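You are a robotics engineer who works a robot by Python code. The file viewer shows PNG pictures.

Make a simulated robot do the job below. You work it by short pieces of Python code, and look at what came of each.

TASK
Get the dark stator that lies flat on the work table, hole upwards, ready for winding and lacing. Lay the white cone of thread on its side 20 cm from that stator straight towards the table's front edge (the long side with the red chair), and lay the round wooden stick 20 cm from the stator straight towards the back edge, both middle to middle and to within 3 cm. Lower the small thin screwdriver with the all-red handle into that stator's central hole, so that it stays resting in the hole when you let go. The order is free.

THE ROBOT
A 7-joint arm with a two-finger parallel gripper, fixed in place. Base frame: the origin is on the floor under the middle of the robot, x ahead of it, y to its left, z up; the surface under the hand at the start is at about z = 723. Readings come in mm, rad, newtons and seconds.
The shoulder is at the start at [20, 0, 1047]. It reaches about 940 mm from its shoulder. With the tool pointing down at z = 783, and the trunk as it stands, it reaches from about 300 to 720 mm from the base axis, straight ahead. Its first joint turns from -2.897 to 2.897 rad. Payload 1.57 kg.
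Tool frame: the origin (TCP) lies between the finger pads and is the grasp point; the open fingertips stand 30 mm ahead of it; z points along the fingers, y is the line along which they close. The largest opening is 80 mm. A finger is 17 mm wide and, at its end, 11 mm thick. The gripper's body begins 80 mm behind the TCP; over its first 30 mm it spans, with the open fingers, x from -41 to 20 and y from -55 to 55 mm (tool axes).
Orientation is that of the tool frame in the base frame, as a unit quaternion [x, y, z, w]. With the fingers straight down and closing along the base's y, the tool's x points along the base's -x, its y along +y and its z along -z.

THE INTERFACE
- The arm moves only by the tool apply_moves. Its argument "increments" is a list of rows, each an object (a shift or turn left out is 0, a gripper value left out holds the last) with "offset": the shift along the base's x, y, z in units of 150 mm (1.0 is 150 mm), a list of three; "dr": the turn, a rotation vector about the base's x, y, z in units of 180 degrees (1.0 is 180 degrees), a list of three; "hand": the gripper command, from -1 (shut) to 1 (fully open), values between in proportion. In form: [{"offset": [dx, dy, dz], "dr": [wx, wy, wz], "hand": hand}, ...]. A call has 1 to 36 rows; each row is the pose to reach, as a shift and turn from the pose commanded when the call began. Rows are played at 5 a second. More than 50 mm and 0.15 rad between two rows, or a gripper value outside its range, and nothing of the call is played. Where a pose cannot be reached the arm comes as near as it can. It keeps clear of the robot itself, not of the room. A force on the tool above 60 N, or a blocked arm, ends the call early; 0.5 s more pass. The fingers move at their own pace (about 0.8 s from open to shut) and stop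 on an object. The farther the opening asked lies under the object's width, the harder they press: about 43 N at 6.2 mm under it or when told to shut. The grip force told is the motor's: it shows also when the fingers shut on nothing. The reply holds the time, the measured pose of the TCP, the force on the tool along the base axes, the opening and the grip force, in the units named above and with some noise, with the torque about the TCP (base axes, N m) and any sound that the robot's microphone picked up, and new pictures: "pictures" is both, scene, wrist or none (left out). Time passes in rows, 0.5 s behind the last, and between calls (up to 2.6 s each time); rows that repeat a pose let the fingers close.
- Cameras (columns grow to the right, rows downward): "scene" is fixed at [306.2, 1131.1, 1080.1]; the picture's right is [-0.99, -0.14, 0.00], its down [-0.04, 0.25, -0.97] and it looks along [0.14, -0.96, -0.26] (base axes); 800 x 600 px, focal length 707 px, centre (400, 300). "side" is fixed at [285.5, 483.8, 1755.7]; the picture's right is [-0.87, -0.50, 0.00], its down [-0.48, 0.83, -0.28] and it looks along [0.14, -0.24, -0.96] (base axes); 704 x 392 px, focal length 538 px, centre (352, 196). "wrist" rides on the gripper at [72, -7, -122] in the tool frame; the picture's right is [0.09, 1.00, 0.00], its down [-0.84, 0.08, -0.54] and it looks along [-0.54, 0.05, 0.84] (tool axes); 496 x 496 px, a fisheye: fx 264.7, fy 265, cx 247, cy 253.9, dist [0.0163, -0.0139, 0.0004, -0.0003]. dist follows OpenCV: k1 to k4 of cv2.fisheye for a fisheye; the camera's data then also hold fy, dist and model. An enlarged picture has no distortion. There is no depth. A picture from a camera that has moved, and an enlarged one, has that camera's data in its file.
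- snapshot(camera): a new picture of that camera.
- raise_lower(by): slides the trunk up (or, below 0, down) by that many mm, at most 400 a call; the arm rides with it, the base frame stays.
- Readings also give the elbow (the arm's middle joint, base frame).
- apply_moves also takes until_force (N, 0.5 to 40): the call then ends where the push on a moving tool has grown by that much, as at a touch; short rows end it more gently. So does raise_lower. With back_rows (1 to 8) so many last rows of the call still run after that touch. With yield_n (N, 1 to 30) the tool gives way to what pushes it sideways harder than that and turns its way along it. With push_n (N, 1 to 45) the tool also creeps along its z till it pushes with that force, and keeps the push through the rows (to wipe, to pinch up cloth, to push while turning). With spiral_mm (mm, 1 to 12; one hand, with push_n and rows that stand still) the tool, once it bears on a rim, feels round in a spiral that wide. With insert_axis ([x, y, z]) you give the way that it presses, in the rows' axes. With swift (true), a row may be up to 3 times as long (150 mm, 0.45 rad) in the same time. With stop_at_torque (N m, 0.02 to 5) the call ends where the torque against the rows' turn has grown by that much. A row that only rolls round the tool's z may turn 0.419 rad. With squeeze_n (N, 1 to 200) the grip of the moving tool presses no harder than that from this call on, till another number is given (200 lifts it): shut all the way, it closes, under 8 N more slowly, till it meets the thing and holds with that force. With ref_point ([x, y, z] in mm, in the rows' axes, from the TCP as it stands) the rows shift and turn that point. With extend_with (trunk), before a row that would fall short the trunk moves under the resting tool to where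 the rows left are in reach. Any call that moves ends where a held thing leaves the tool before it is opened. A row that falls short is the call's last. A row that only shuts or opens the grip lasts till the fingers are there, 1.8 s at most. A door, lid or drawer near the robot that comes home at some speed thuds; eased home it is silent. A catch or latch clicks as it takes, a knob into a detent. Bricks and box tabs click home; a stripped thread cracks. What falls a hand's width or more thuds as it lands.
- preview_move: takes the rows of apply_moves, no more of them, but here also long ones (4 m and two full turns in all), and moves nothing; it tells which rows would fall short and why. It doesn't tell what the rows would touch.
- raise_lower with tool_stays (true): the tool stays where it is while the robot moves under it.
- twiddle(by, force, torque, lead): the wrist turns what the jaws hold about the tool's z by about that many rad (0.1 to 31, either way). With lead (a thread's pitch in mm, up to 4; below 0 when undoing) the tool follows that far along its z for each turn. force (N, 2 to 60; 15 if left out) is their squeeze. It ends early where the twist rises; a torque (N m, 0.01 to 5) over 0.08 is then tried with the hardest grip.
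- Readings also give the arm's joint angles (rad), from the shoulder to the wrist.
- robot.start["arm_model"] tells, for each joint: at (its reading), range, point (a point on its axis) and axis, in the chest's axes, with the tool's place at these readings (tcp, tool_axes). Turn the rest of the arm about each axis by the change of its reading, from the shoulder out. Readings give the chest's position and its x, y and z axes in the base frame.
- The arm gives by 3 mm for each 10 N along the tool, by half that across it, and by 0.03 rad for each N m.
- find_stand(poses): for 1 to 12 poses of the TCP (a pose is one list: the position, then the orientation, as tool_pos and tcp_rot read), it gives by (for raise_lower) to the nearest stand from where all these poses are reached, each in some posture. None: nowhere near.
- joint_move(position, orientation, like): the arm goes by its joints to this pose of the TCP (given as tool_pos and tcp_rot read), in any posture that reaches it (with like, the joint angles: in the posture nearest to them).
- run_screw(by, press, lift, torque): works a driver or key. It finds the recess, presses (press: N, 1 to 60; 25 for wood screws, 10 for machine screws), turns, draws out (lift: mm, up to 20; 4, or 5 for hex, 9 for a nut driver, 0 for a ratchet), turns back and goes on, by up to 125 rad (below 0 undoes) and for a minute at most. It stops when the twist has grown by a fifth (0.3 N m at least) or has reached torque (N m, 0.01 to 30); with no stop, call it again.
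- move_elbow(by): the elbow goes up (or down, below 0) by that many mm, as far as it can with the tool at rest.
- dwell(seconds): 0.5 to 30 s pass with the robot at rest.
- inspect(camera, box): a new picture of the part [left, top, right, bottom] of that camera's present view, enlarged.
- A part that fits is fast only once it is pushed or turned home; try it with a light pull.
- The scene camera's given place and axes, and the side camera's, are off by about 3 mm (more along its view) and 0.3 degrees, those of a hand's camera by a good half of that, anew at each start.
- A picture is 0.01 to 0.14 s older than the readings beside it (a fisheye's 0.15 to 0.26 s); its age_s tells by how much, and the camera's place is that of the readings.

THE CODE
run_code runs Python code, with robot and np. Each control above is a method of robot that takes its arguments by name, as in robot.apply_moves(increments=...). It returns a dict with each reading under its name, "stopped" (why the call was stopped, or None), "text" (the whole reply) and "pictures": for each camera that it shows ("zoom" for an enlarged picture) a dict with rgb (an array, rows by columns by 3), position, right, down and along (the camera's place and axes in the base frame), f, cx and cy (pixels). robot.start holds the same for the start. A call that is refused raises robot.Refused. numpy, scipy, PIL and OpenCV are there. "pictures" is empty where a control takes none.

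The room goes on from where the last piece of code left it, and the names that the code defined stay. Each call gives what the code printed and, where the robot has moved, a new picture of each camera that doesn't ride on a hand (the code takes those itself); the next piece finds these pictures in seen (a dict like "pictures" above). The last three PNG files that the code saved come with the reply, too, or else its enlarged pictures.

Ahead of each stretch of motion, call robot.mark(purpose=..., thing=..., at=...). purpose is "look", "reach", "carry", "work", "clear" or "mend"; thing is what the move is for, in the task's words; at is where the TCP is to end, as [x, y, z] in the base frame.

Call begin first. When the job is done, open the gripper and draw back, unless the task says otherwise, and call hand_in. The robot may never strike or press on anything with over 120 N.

Request:
begin()

```text
The code runs in /workdir/runs/start0.
clock: 0.0
tool_pos: [313.3, 297.2, 1023.5]
tcp_rot: [0.0, 1.0, -0.001, 0.0]
wrist_force: [-0.3, 0.6, 0.4]
ft_torque: [-0.02, 0.01, -0.02]
gripper_width: 80.0
grip_force: 0.0
joint angles: [-0.819, 0.173, -0.03, 1.929, 0.005, 1.038, 0.784]
elbow: [87.1, 71.7, 1393.8]
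trunk travel left (down, up): [-62.0, 53.0]
chest position: [-0.2, 1.0, 1045.9]
chest axes: [[1.0, 0.0004, 0.0], [-0.0004, 1.0, 0.0], [0.0, 0.0, 1.0]]
at 0 s; pictures: scene, side
```

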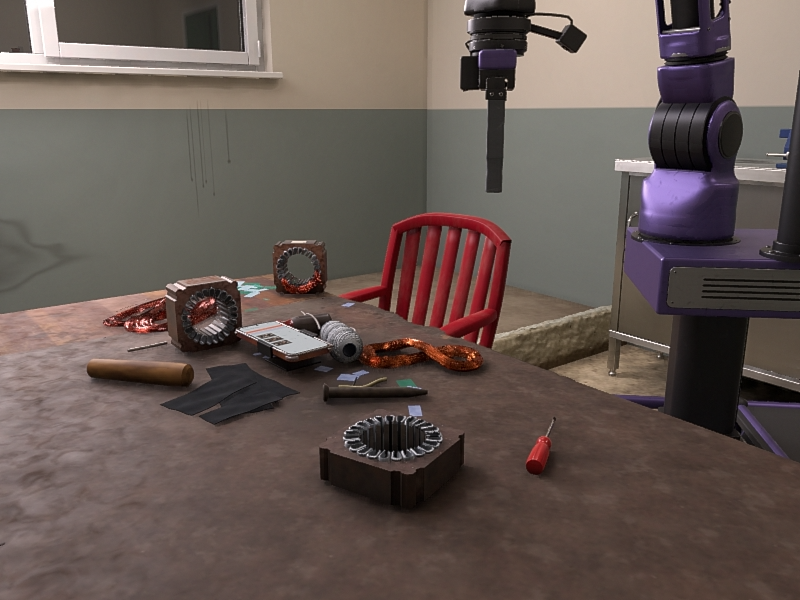

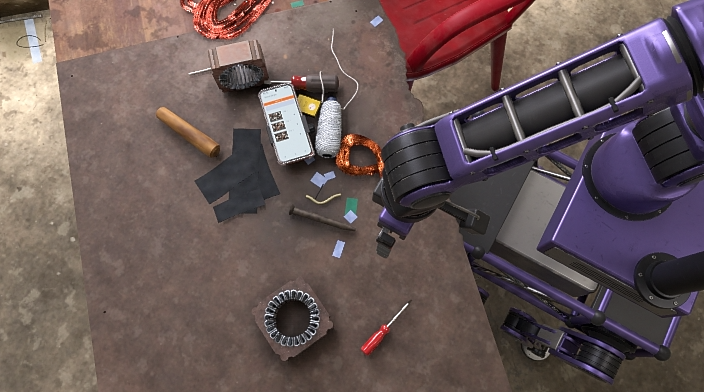

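```python
import numpy as np, cv2
from PIL import Image
print(robot.start.keys())
for k,v in robot.start.items():
    if k not in ('pictures',): print(k, v)
for k,v in robot.start['pictures'].items():
    print(k, {a:(b if a!='rgb' else b.shape) for a,b in v.items()})
a=robot.inspect(camera='side', box=[230,10,410,190])
b=robot.inspect(camera='side', box=[240,260,430,380])
c=robot.inspect(camera='side', box=[130,80,290,230])
print({a_:(b_ if a_!='rgb' else b_.shape) for a_,b_ in a['pictures']['zoom'].items()})
```

```text
dict_keys(['stopped', 'text', 'clock', 'tool_pos', 'tcp_rot', 'wrist_force', 'ft_torque', 'gripper_width', 'grip_force', 'joint angles', 'elbow', 'trunk travel left (down, up)', 'chest position', 'chest axes', 'pictures', 'arm_model'])
stopped None
text clock: 0.0
tool_pos: [313.3, 297.2, 1023.5]
tcp_rot: [0.0, 1.0, -0.001, 0.0]
wrist_force: [-0.3, 0.6, 0.4]
ft_torque: [-0.02, 0.01, -0.02]
gripper_width: 80.0
grip_force: 0.0
joint angles: [-0.819, 0.173, -0.03, 1.929, 0.005, 1.038, 0.784]
elbow: [87.1, 71.7, 1393.8]
trunk travel left (down, up): [-62.0, 53.0]
chest position: [-0.2, 1.0, 1045.9]
chest axes: [[1.0, 0.0004, 0.0], [-0.0004, 1.0, 0.0], [0.0, 0.0, 1.0]]
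clock 0.0
tool_pos [313.3, 297.2, 1023.5]
tcp_rot [0.0, 1.0, -0.001, 0.0]
wrist_force [-0.3, 0.6, 0.4]
ft_torque [-0.02, 0.01, -0.02]
gripper_width 80.0
grip_force 0.0
joint angles [-0.819, 0.173, -0.03, 1.929, 0.005, 1.038, 0.784]
elbow [87.1, 71.7, 1393.8]
trunk travel left (down, up) [-62.0, 53.0]
chest position [-0.2, 1.0, 1045.9]
chest axes [[1.0, 0.0004, 0.0], [-0.0004, 1.0, 0.0], [0.0, 0.0, 1.0]]
arm_model {'at': [-0.81769, 0.17314, -0.03019, 1.92894, 0.00611, 1.03917, 0.78418], 'range': [[-2.86234, 2.86234], [-1.46608, 2.05949], [-2.56563, 2.56563], [0.03491, 2.56563], [-2.86234, 2.86234], [-2.00713, 2.00713], [-3.00197, 3.00197]], 'point': [[20.0, 0.0, -150.0], [20.0, 0.0, 0.0], [32.7, 13.6, 106.4], [87.5, 70.4, 348.4], [168.5, 151.7, 322.7], [313.7, 296.7, 202.1], [313.7, 296.7, 132.1]], 'axis': [[0.0, 0.0, -1.0], [-0.7296, 0.6839, 0.0], [0.1178, 0.1257, 0.985], [-0.7089, 0.7053, -0.0052], [0.6099, 0.6093, -0.5066], [-0.7068, 0.7074, 0.0], [0.0003, 0.0003, -1.0]], 'slides': [False, False, False, False, False, False, False], 'tcp': [313.7, 296.8, -22.9], 'tool_axes': [[-1.0, -0.0008, -0.0003], [-0.0008, 1.0, 0.0003], [0.0003, 0.0003, -1.0]]}
scene {'position': array([ 306.2, 1131.1, 1080.1]), 'right': array([-0.9902, -0.1398,  0.    ]), 'down': array([-0.0359,  0.2542, -0.9665]), 'along': array([ 0.1351, -0.957 , -0.2567]), 'f': 706.7, 'cx': 400.0, 'cy': 300.0, 'age_s': 0.037, 'rgb': (600, 800, 3)}
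wrist {'position': array([ 239.9,  290. , 1145.3]), 'right': array([-9.360e-02,  9.956e-01, -7.000e-04]), 'down': array([0.837 , 0.0791, 0.5416]), 'along': array([ 0.5392,  0.0501, -0.8407]), 'f': 264.7, 'cx': 247.0, 'cy': 253.9, 'fy': 265.0, 'dist': array([ 0.0163, -0.0139,  0.0004, -0.0003]), 'model': 'fisheye', 'age_s': 0.175, 'rgb': (496, 496, 3)}
side {'position': array([ 285.5,  483.8, 1755.7]), 'right': array([-0.8669, -0.4985,  0.    ]), 'down': array([-0.4785,  0.8321, -0.2806]), 'along': array([ 0.1399, -0.2432, -0.9598]), 'f': 538.5, 'cx': 352.0, 'cy': 196.0, 'age_s': 0.036, 'rgb': (392, 704, 3)}
{'position': array([ 285.5,  483.8, 1755.7]), 'right': array([-0.8669, -0.4985,  0.    ]), 'down': array([-0.4785,  0.8321, -0.2806]), 'along': array([ 0.1399, -0.2432, -0.9598]), 'f': 1172.7, 'cx': 421.7, 'cy': 405.1, 'age_s': 0.036, 'rgb': (392, 704, 3)}
at 0 s; pictures: 002_zoom.png, 003_zoom.png, 004_zoom.png
```

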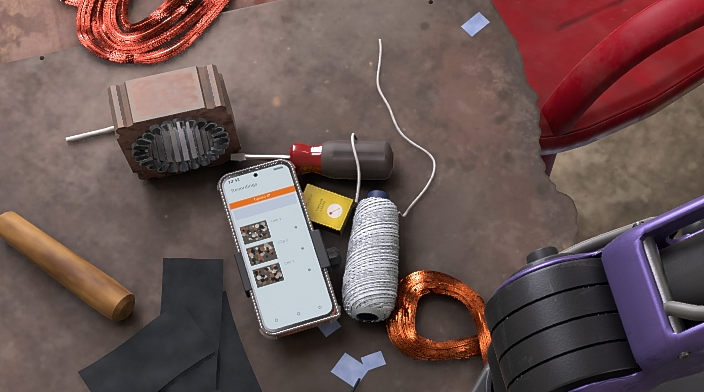

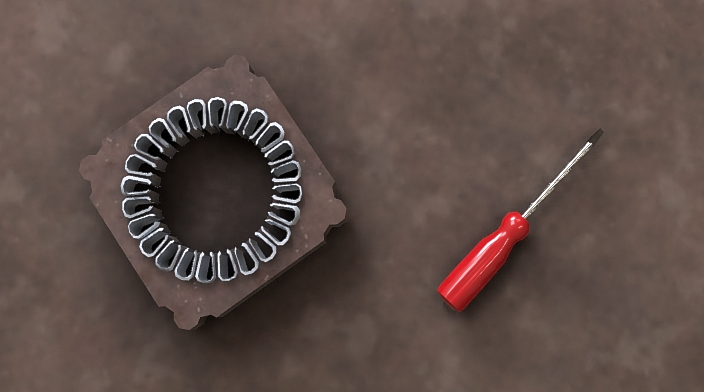

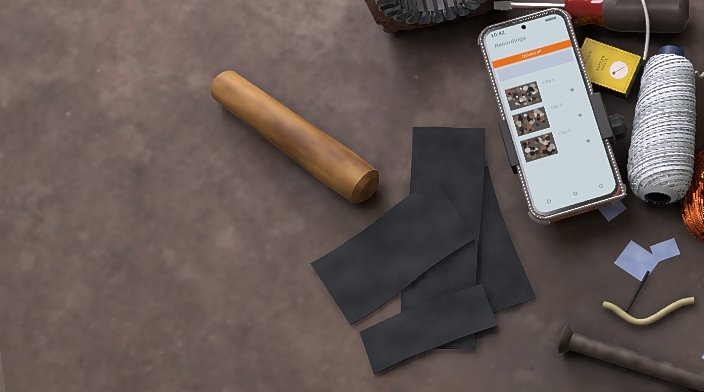

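```python
Z={}
Z['s_cone']=a['pictures']['zoom'];Z['s_stator']=b['pictures']['zoom'];Z['s_stick']=c['pictures']['zoom']
Z['c_cone']=robot.inspect(camera='scene', box=[230,280,410,415])['pictures']['zoom']
Z['c_stator']=robot.inspect(camera='scene', box=[300,370,580,530])['pictures']['zoom']
Z['c_stick']=robot.inspect(camera='scene', box=[70,310,230,430])['pictures']['zoom']
```

```text
at 0 s; pictures: 005_zoom.png, 006_zoom.png, 007_zoom.png
```

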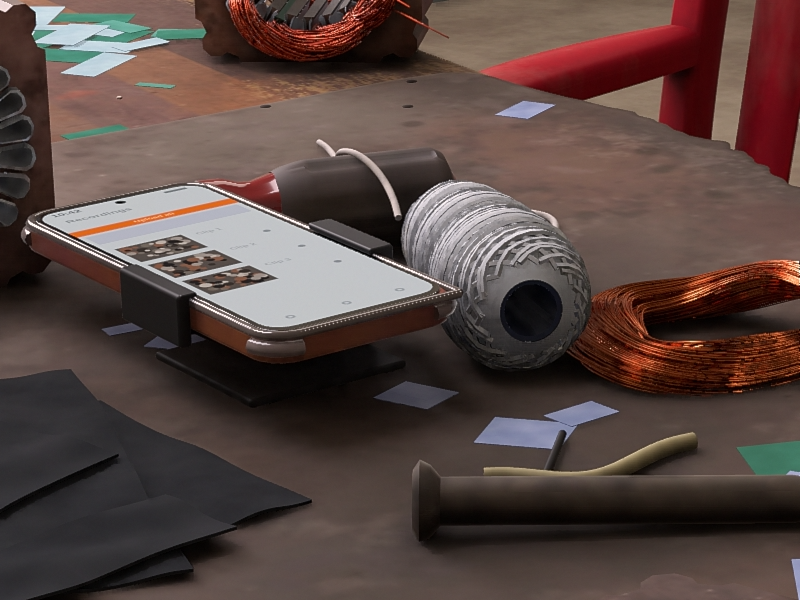

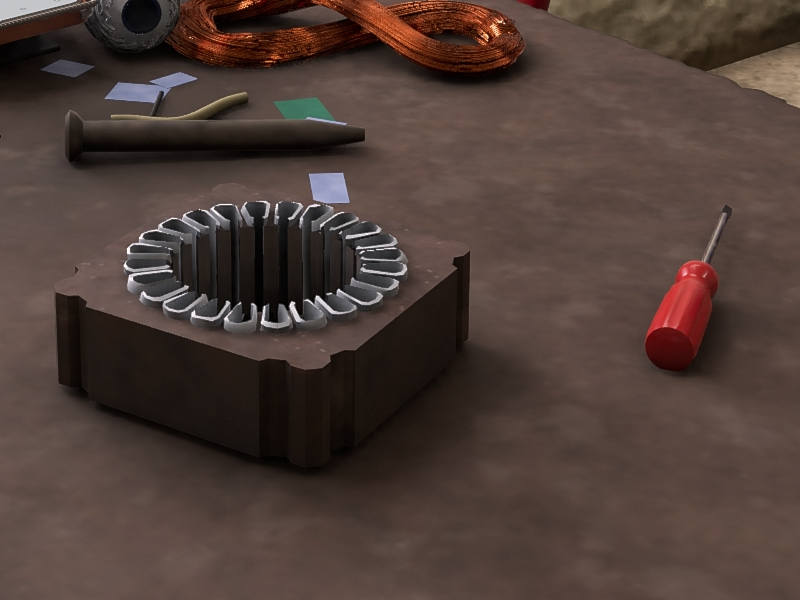

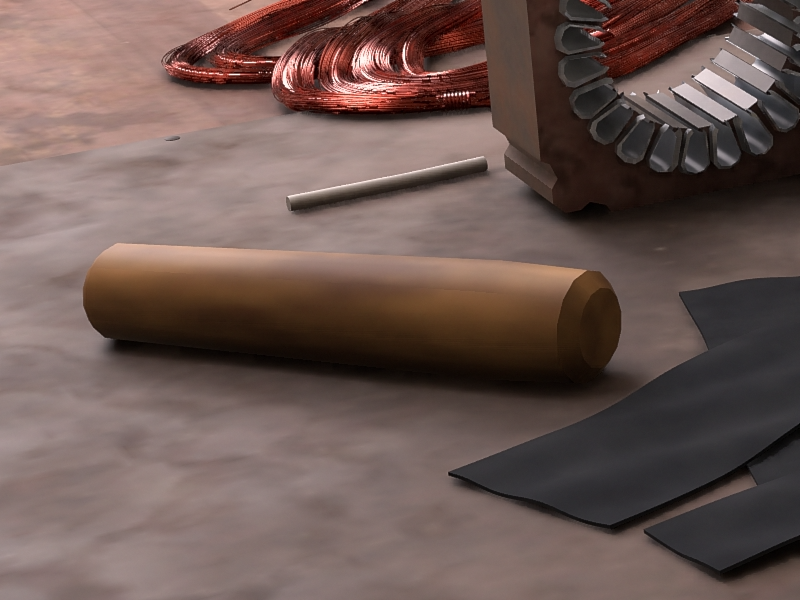

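```python
w=robot.snapshot(camera='wrist')['pictures']['wrist']
Image.fromarray(w['rgb']).resize((992,992),Image.LANCZOS).save('w0.png')
S=robot.start['pictures']
Image.fromarray(S['side']['rgb']).resize((1408,784),Image.LANCZOS).save('side0.png')
Image.fromarray(S['scene']['rgb']).resize((1600,1200),Image.LANCZOS).save('scene0.png')
```

```text
at 0 s; pictures: w0.png, side0.png, scene0.png
```

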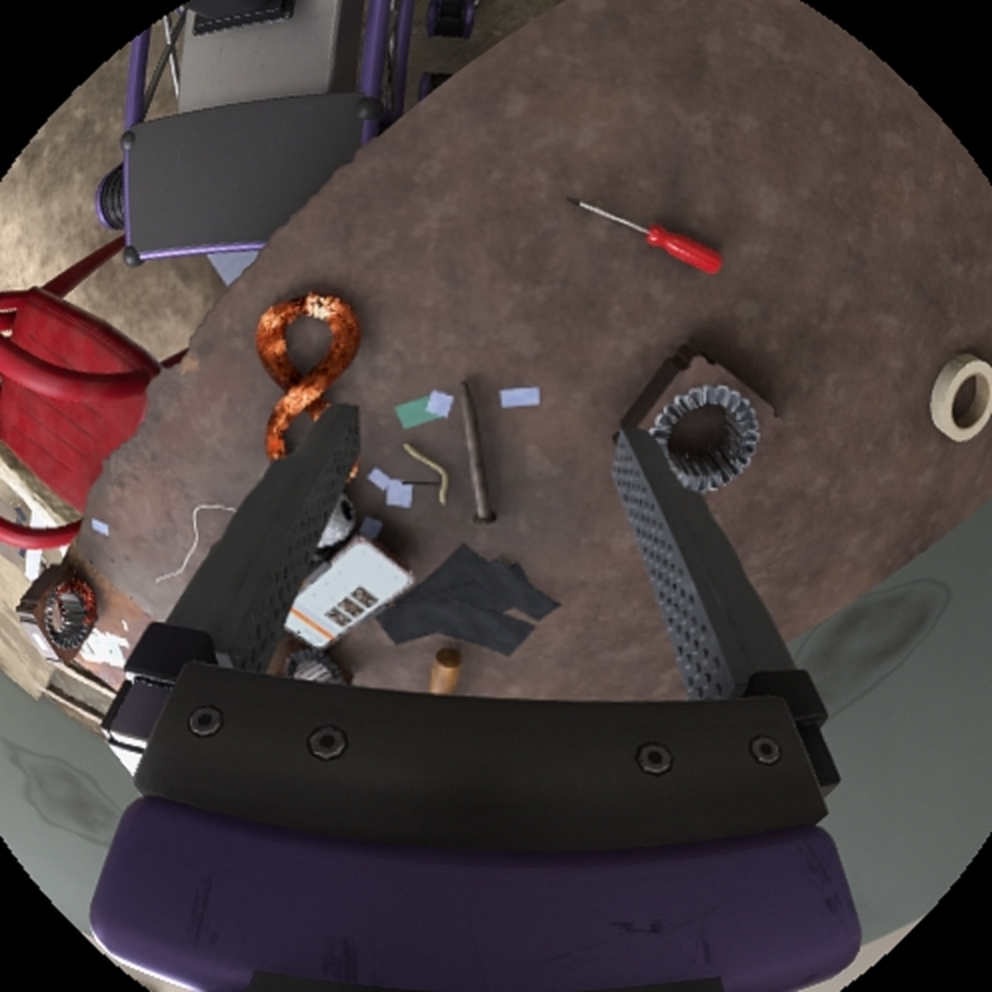

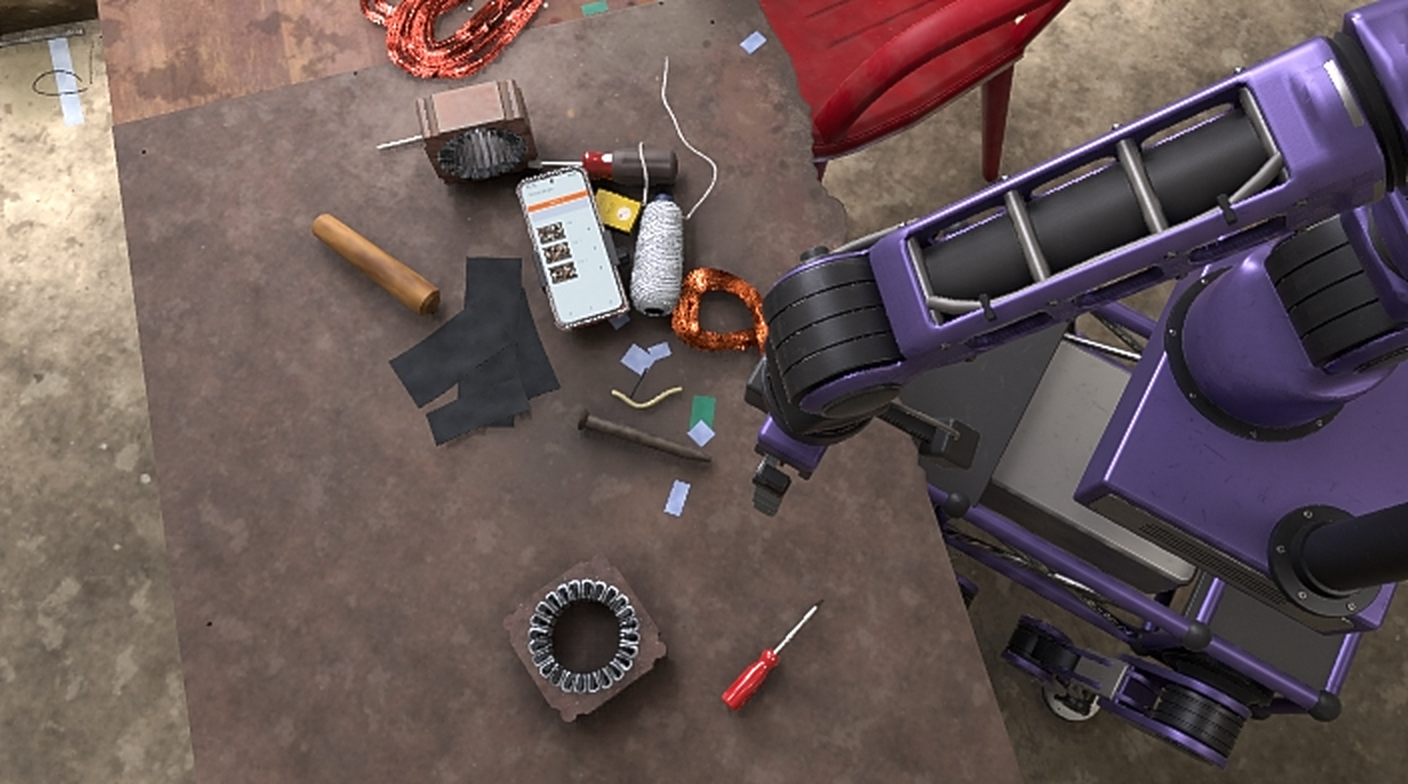

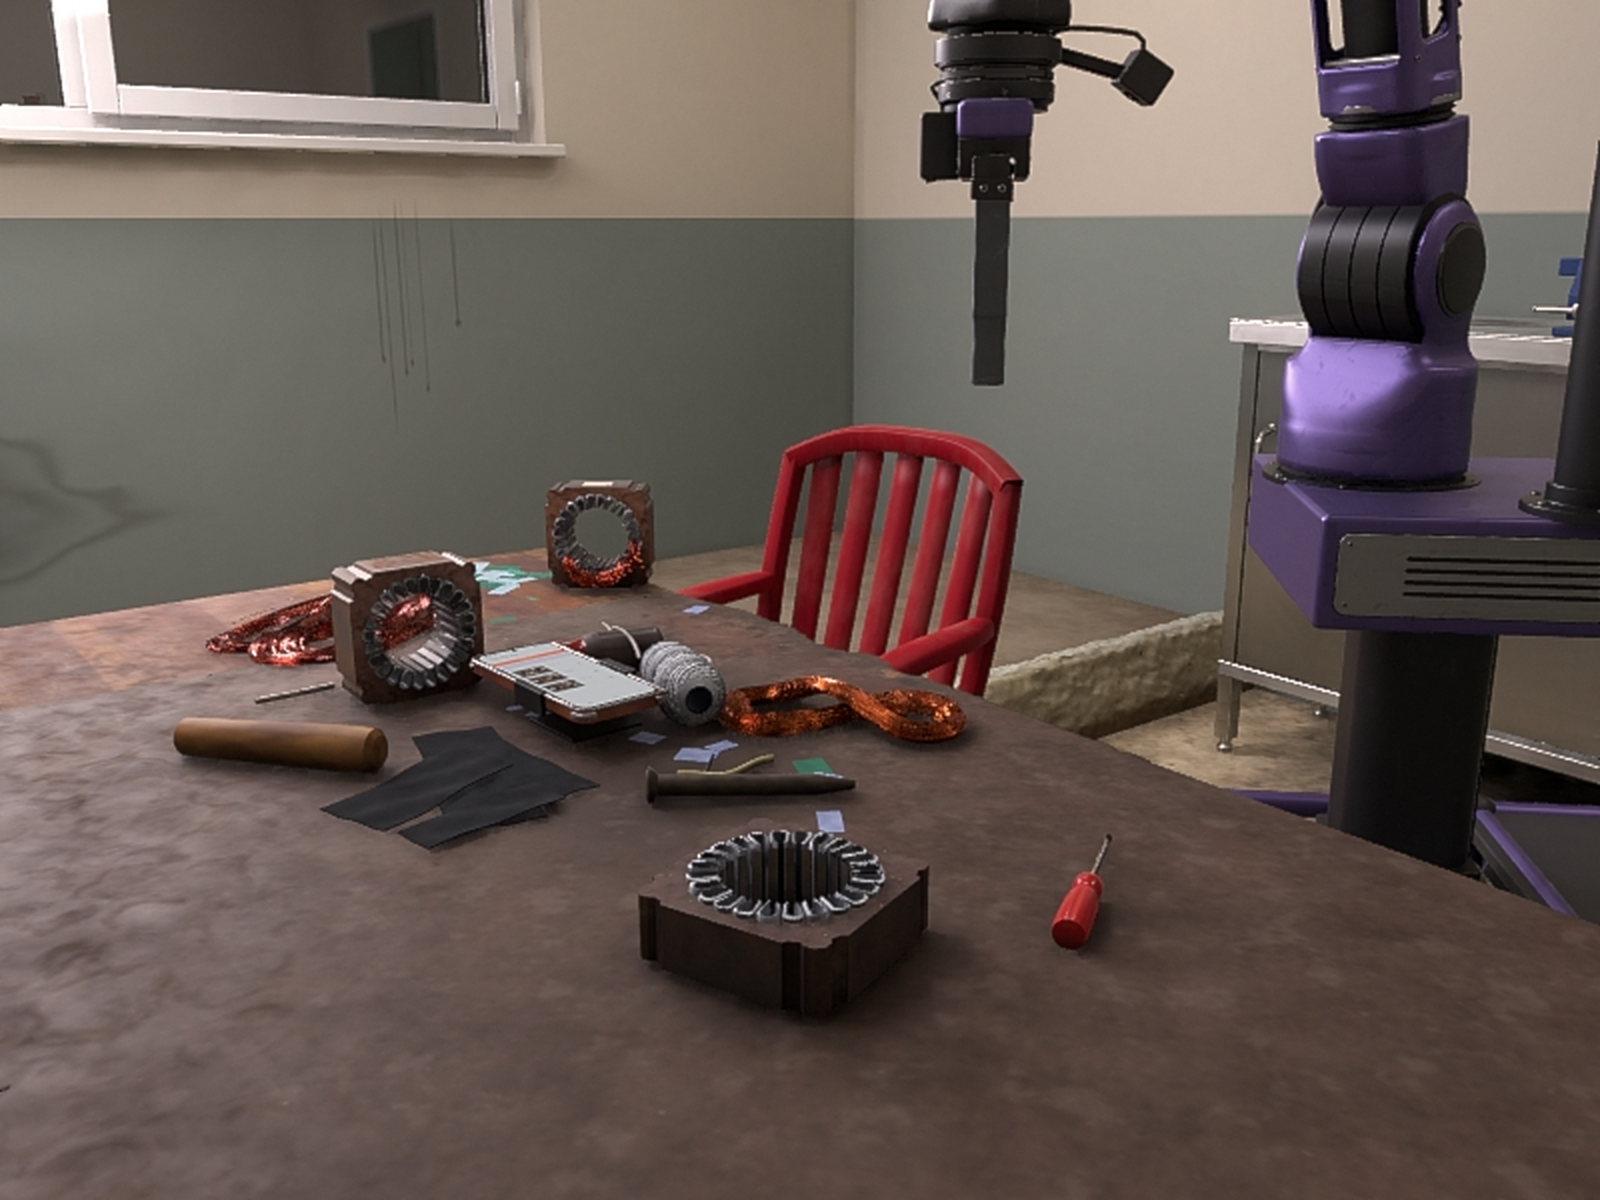

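```python
from scipy.spatial.transform import Rotation as R
np.set_printoptions(precision=1,suppress=True,linewidth=160)
def ray(p,u,v):
    if p.get('model')=='fisheye':
        K=np.array([[p['f'],0,p['cx']],[0,p['fy'],p['cy']],[0,0,1.]])
        x,y=cv2.fisheye.undistortPoints(np.array([[[u,v]]],float),K,np.array(p['dist'],float))[0,0]
    else:
        x=(u-p['cx'])/p['f'];y=(v-p['cy'])/p['f']
    d=x*np.array(p['right'])+y*np.array(p['down'])+np.array(p['along'])
    return np.array(p['position'],float),d/np.linalg.norm(d)
def onz(p,u,v,z):
    o,d=ray(p,u,v);return o+d*(z-o[2])/d[2]
def tri(*obs):
    A=np.zeros((3,3));B=np.zeros(3);rs=[ray(*o) for o in obs]
    for o,d in rs:
        M=np.eye(3)-np.outer(d,d);A+=M;B+=M@o
    X=np.linalg.solve(A,B)
    return X,[round(float(np.linalg.norm(np.cross(X-o,d))),1) for o,d in rs]
def proj(p,X):
    X=np.atleast_2d(X)-np.array(p['position'])
    c=np.stack([X@np.array(p['right']),X@np.array(p['down']),X@np.array(p['along'])],-1)
    if p.get('model')=='fisheye':
        r=np.hypot(c[:,0],c[:,1]);th=np.arctan2(r,c[:,2]);k=p['dist']
        td=th*(1+k[0]*th**2+k[1]*th**4+k[2]*th**6+k[3]*th**8)
        return np.stack([p['cx']+p['f']*td*c[:,0]/np.maximum(r,1e-9),p['cy']+p['fy']*td*c[:,1]/np.maximum(r,1e-9)],-1)
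    return np.stack([p['cx']+p['f']*c[:,0]/c[:,2],p['cy']+p['f']*c[:,1]/c[:,2]],-1)
print('tip',tri((Z['s_stator'],601,131),(Z['c_stator'],727,208),(w,569/2,199/2)))
print('butt',tri((Z['s_stator'],450,301),(Z['c_stator'],669,350)))
print('neck',tri((Z['s_stator'],524,215),(Z['c_stator'],704,266)))
print('stator top',tri((Z['s_stator'],211,190),(Z['c_stator'],266,262),(w,706/2,438/2)))
print('paper',tri((S['side'],677/2,498/2),(S['scene'],830/2,821/2),(w,520/2,397/2)))
print('paper2',tri((Z['s_cone'],475,24),(Z['c_cone'],525,109),(w,100/2,527/2)))
print('paper3',tri((Z['s_cone'],374,360),(Z['c_cone'],581,412),(w,379/2,478/2)))
print('cone base',tri((Z['s_cone'],367,317),(Z['c_cone'],531,311)))
print('stick near',tri((Z['s_stick'],367,187),(Z['c_stick'],600,328)))
print('stick far',tri((Z['s_stick'],221,82),(Z['c_stick'],103,291)))
print('sheet corner',tri((Z['s_stick'],311,264),(Z['c_stick'],448,474)))
for nm,pts in dict(back=[(97,0),(113,125),(155,465),(195,783)],front=[(760,0),(812,130),(930,490),(975,630),(1022,783)]).items():
    P=np.array([onz(S['side'],u/2,v/2,723) for u,v in pts]);print(nm,P); d=P[-1]-P[0];print(np.degrees(np.arctan2(d[1],d[0])))
P=np.array([onz(S['scene'],u/2,v/2,723) for u,v in [(680,595),(985,697),(1230,792),(1590,920)]]);print(P);d=P[-1]-P[0];print(np.degrees(np.arctan2(d[1],d[0])))
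def ortho(p,x0,x1,y0,y1,z,s=1):
    xs=np.arange(x1,x0,-1/s);ys=np.arange(y1,y0,-1/s)
    XX,YY=np.meshgrid(xs,ys,indexing='ij')
    uv=proj(p,np.stack([XX.ravel(),YY.ravel(),np.full(XX.size,z)],-1)).astype(np.float32).reshape(*XX.shape,2)
    return cv2.remap(p['rgb'],uv[...,0],uv[...,1],cv2.INTER_CUBIC)
im=ortho(S['side'],-100,1100,-400,1000,723,0.8)
Image.fromarray(im).save('ortho.png')
im=ortho(w,-100,1100,-400,1000,723,0.8)
Image.fromarray(im).save('orthow.png')
```

```text
tip (array([233.5, 344.8, 732.3]), [3.6, 0.2, 3.6])
butt (array([264.2, 470.2, 732.4]), [1.9, 1.9])
neck (array([249.8, 409. , 736.5]), [3.1, 3.1])
stator top (array([405.1, 484.3, 761.9]), [4.9, 1.5, 4.8])
paper (array([401.5, 327.2, 722.7]), [3.9, 1.2, 3.5])
paper2 (array([ 588.4, -156.6,  720.5]), [2.5, 1.5, 3.2])
paper3 (array([493.3, 205.2, 721.3]), [3.3, 1.5, 3.7])
cone base (array([516. , 180.3, 747.7]), [1.7, 1.7])
stick near (array([716.5, 280.9, 736. ]), [2.9, 2.9])
stick far (array([870.1, 264.2, 732.2]), [1.4, 1.4])
sheet corner (array([724.9, 352.8, 723.3]), [2.0, 2.0])
back [[1252.   164.6  723. ]
 [1137.2  279.7  723. ]
 [ 865.1  554.8  723. ]
 [ 651.1  770.2  723. ]]
134.77022954750055
front [[ 609.4 -204.9  723. ]
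 [ 481.7  -90.3  723. ]
 [ 195.8  198.6  723. ]
 [  99.6  297.1  723. ]
 [   3.6  397.9  723. ]]
135.13902708246843
[[ 615.4 -202.7  723. ]
 [ 309.5   72.2  723. ]
 [ 148.8  242.9  723. ]
 [ -14.1  397.   723. ]]
136.3885965384106
at 0 s; pictures: ortho.png, orthow.png
```

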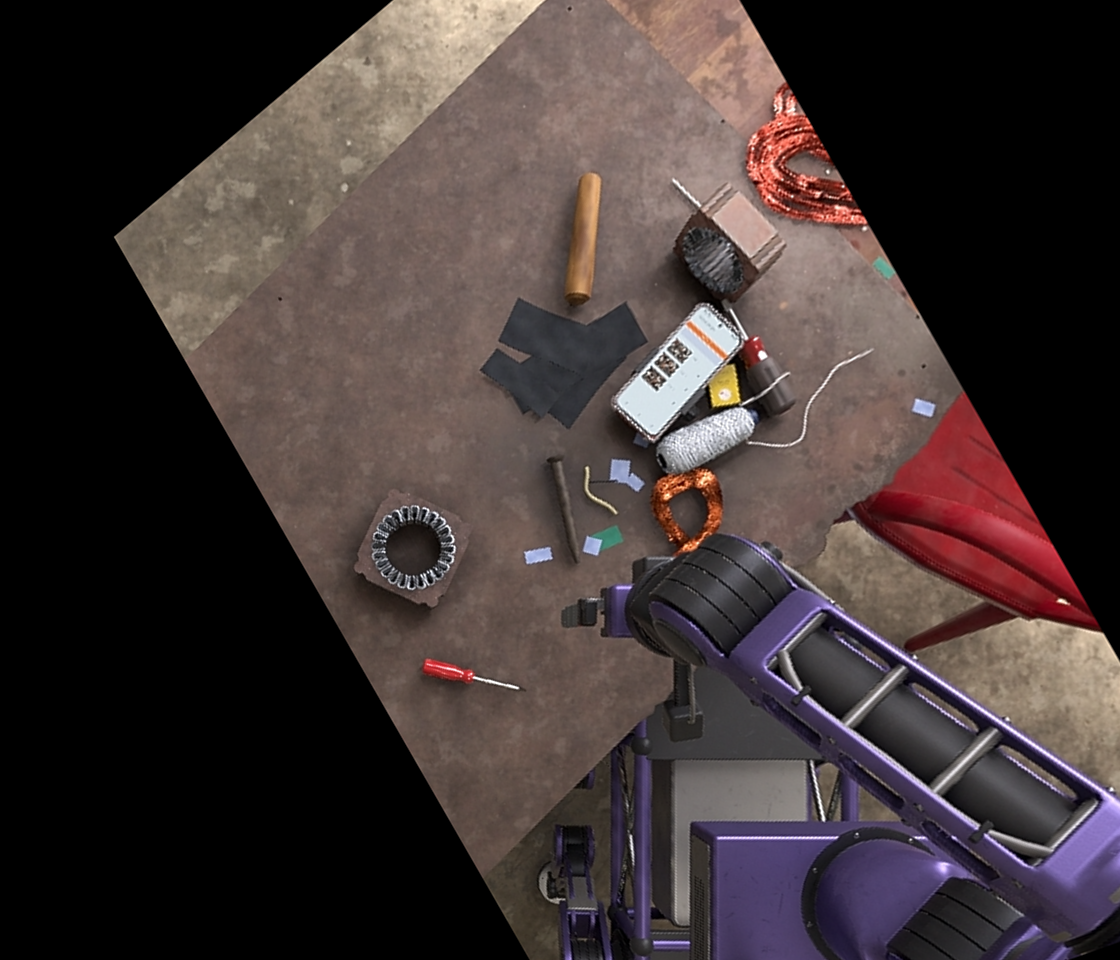

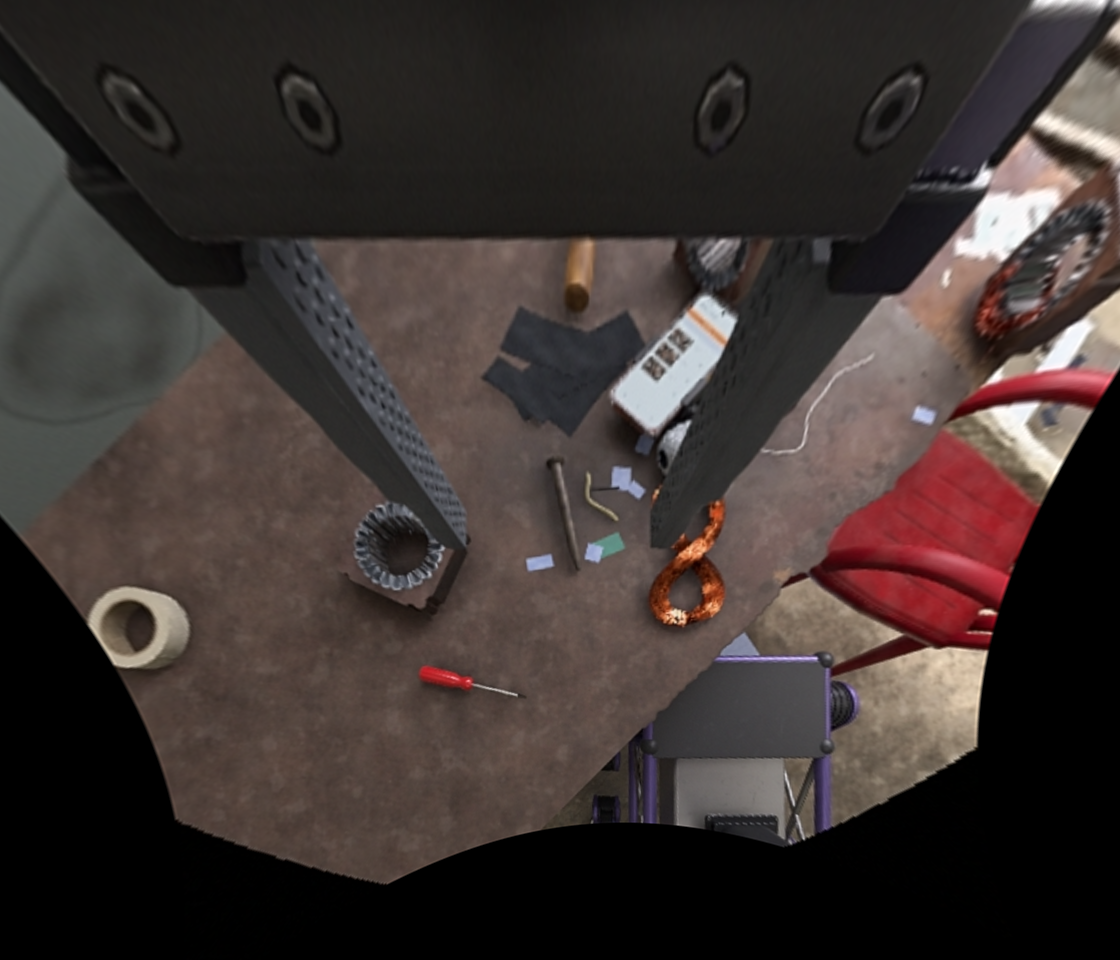

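```python
def zoom(cam,X,half):
    p=S[cam] if cam!='wrist' else robot.snapshot(camera='wrist')['pictures']['wrist']
    u,v=proj(p,X)[0];H,W=p['rgb'].shape[:2]
    hv=half*H/W
    return robot.inspect(camera=cam,box=[int(max(0,u-half)),int(max(0,v-hv)),int(min(W,u+half)),int(min(H,v+hv))])['pictures']['zoom']
def save(p,name,k=2):
    im=p['rgb'] if isinstance(p,dict) else p
    Image.fromarray(im).resize((int(im.shape[1]*k),int(im.shape[0]*k)),Image.LANCZOS).save(name)
Z['s_cone2']=zoom('side',[545,120,745],75);save(Z['s_cone2'],'a.png')
Z['s_sd']=zoom('side',[252,408,733],60);save(Z['s_sd'],'b.png')
Z['s_st2']=zoom('side',[408,484,760],70);save(Z['s_st2'],'c.png')
```

```text
at 0 s; pictures: a.png, b.png, c.png
```

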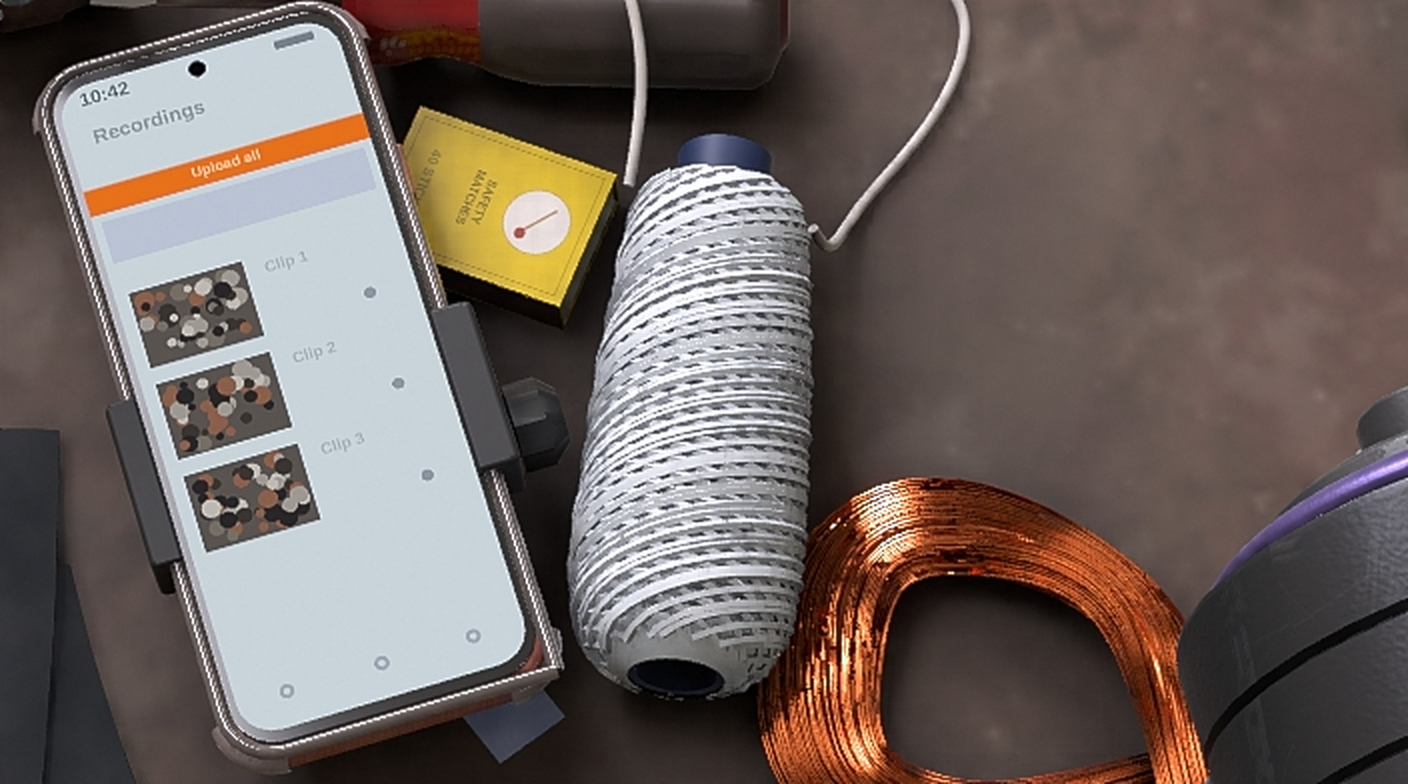

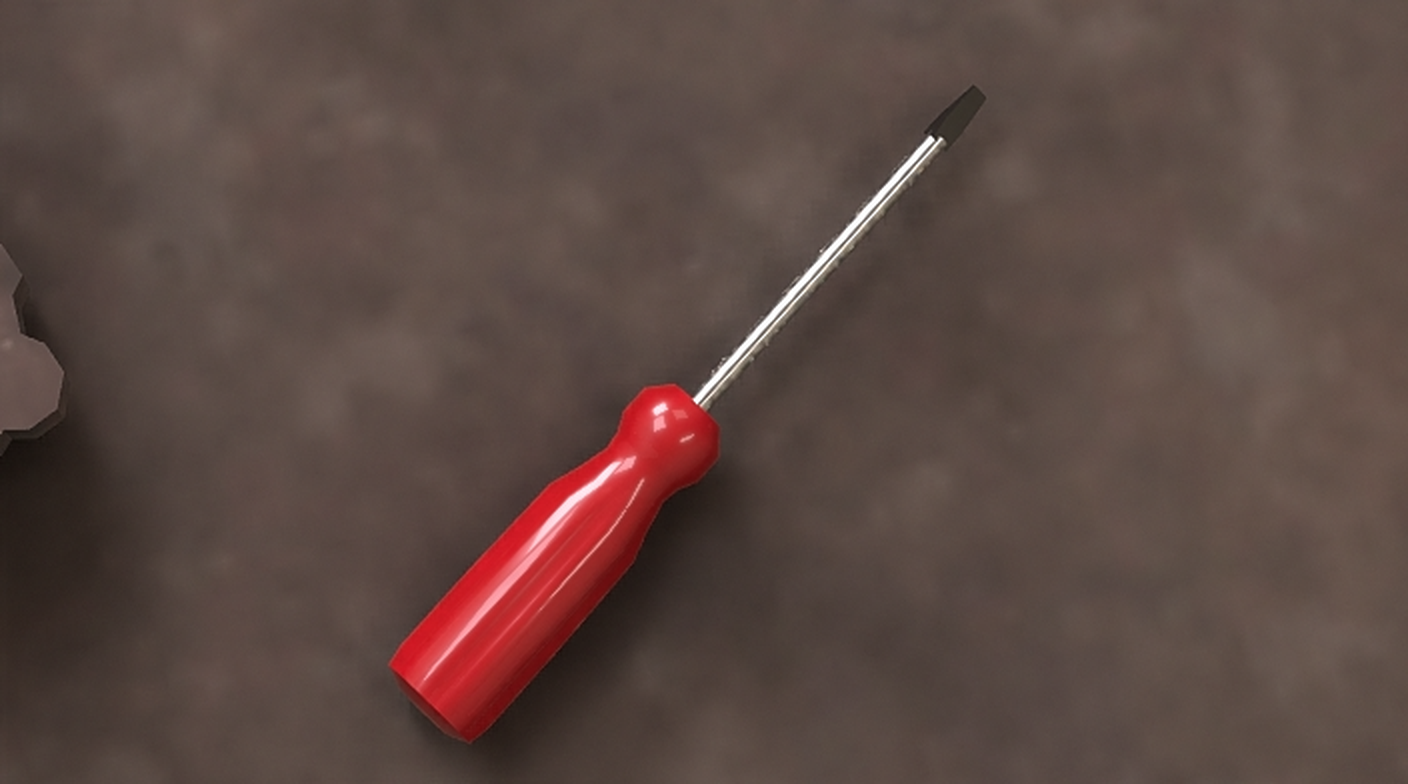

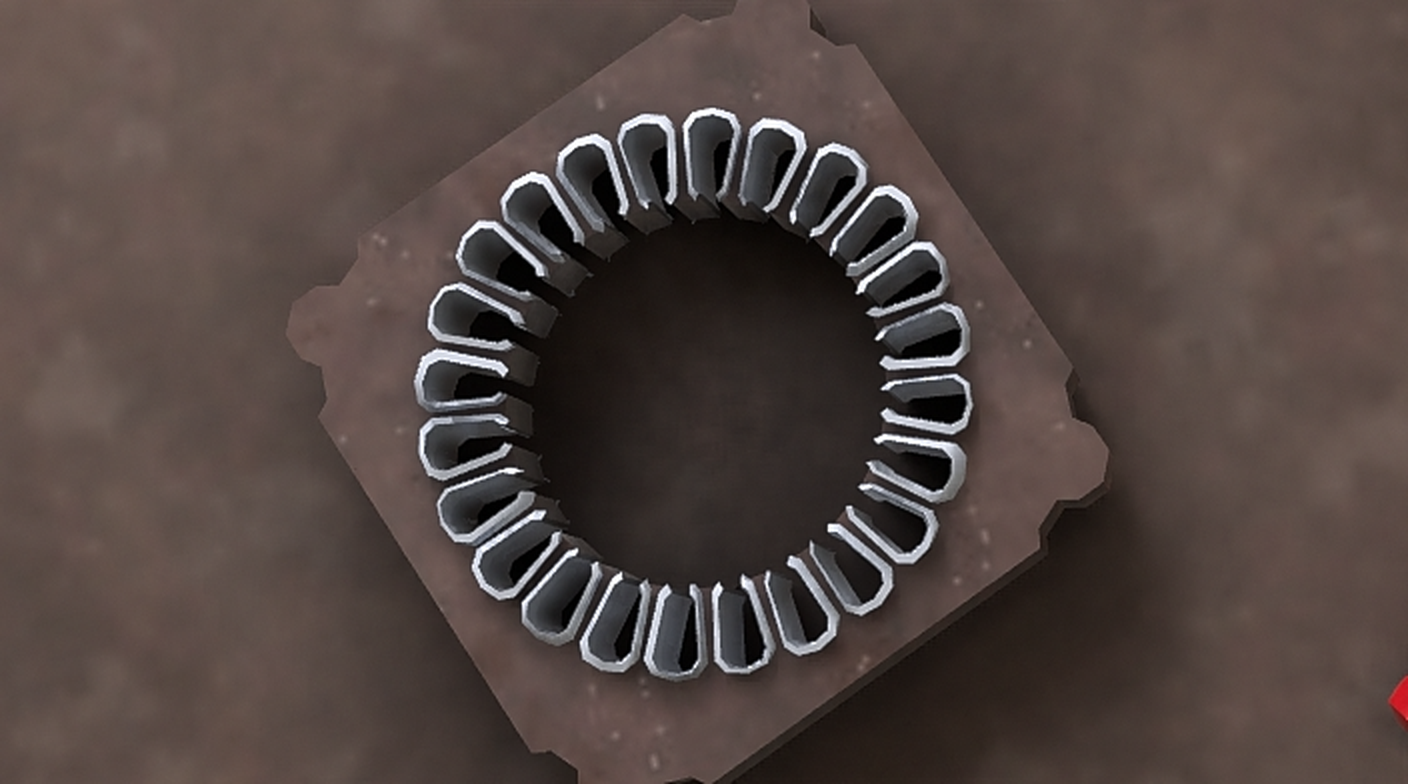

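```python
Z['c_sd']=zoom('scene',[252,408,733],60);save(Z['c_sd'],'a.png',1.5)
Z['c_st2']=zoom('scene',[405,484,745],85);save(Z['c_st2'],'b.png',1.5)
Z['w_sd']=zoom('wrist',[246,408,733],48);save(Z['w_sd'],'c.png',2)
```

```text
at 0 s; pictures: a.png, b.png, c.png
```

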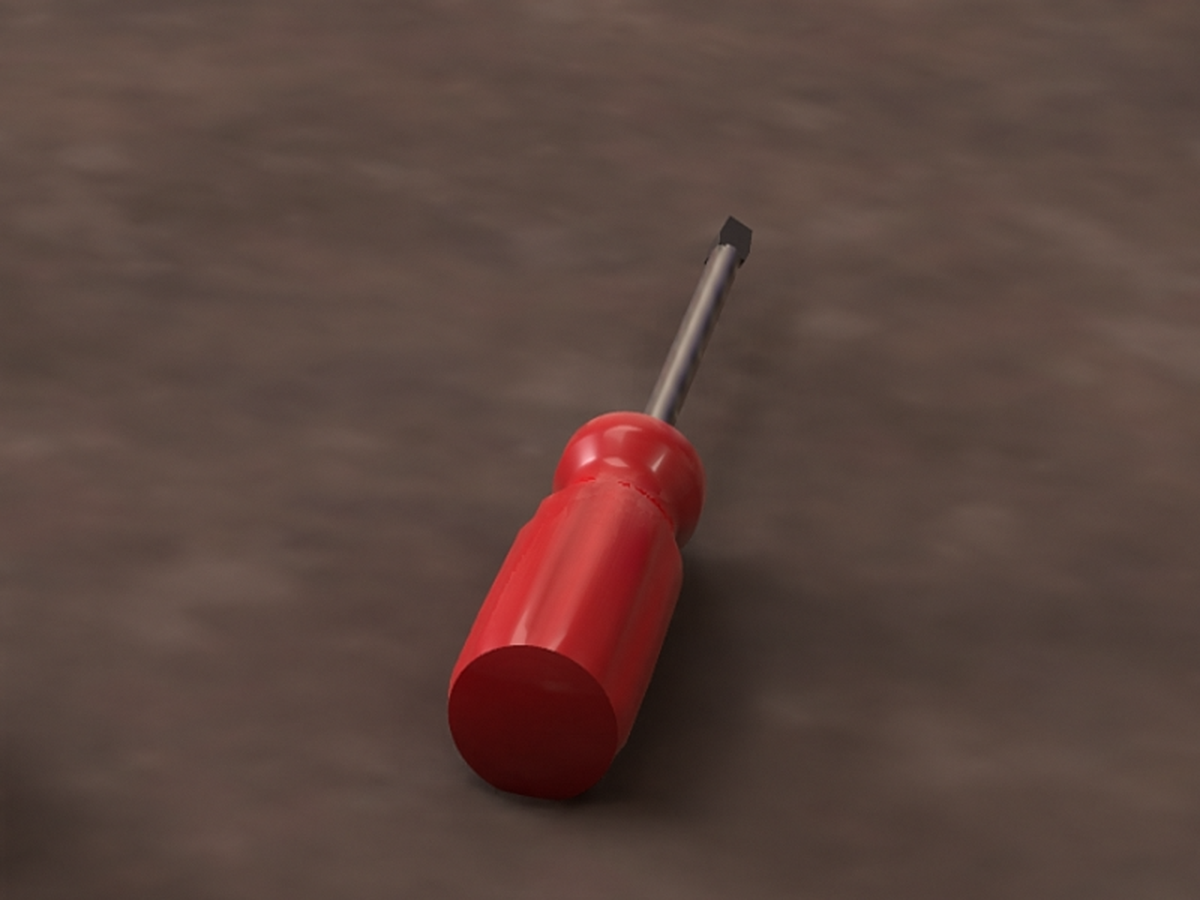

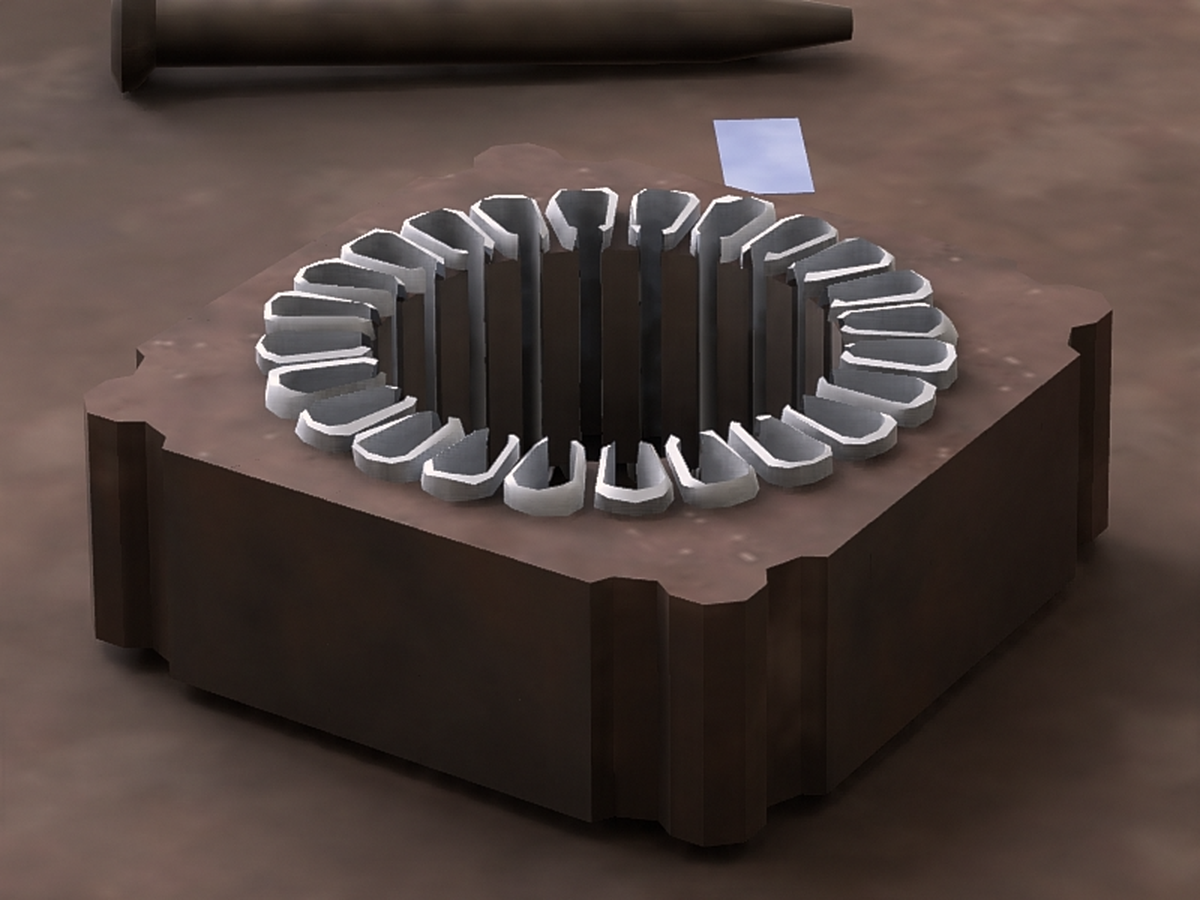

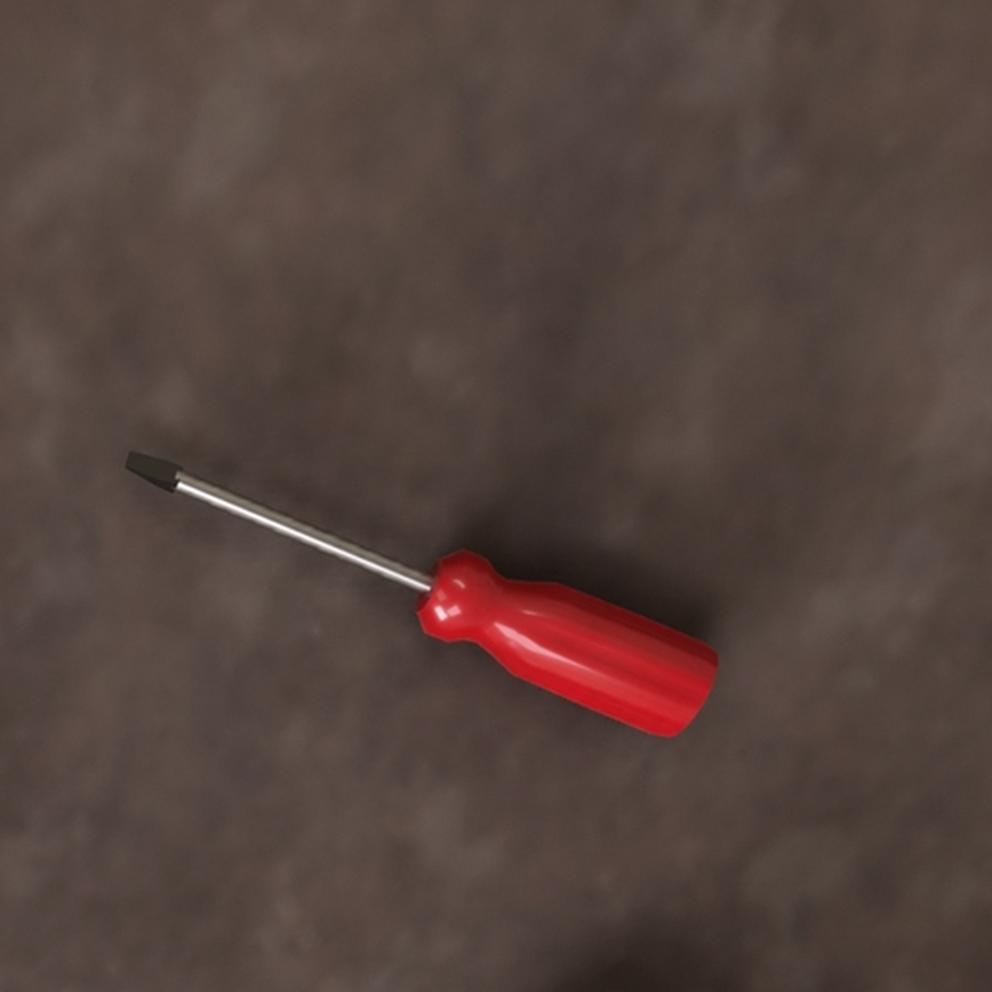

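```python
Z['s_p']=zoom('side',[450,270,723],90);save(Z['s_p'],'a.png',2)
Z['c_p']=zoom('scene',[450,270,723],70);save(Z['c_p'],'b.png',1.5)
Z['w_p']=zoom('wrist',[440,270,723],55);save(Z['w_p'],'c.png',2)
```

```text
at 0 s; pictures: a.png, b.png, c.png
```

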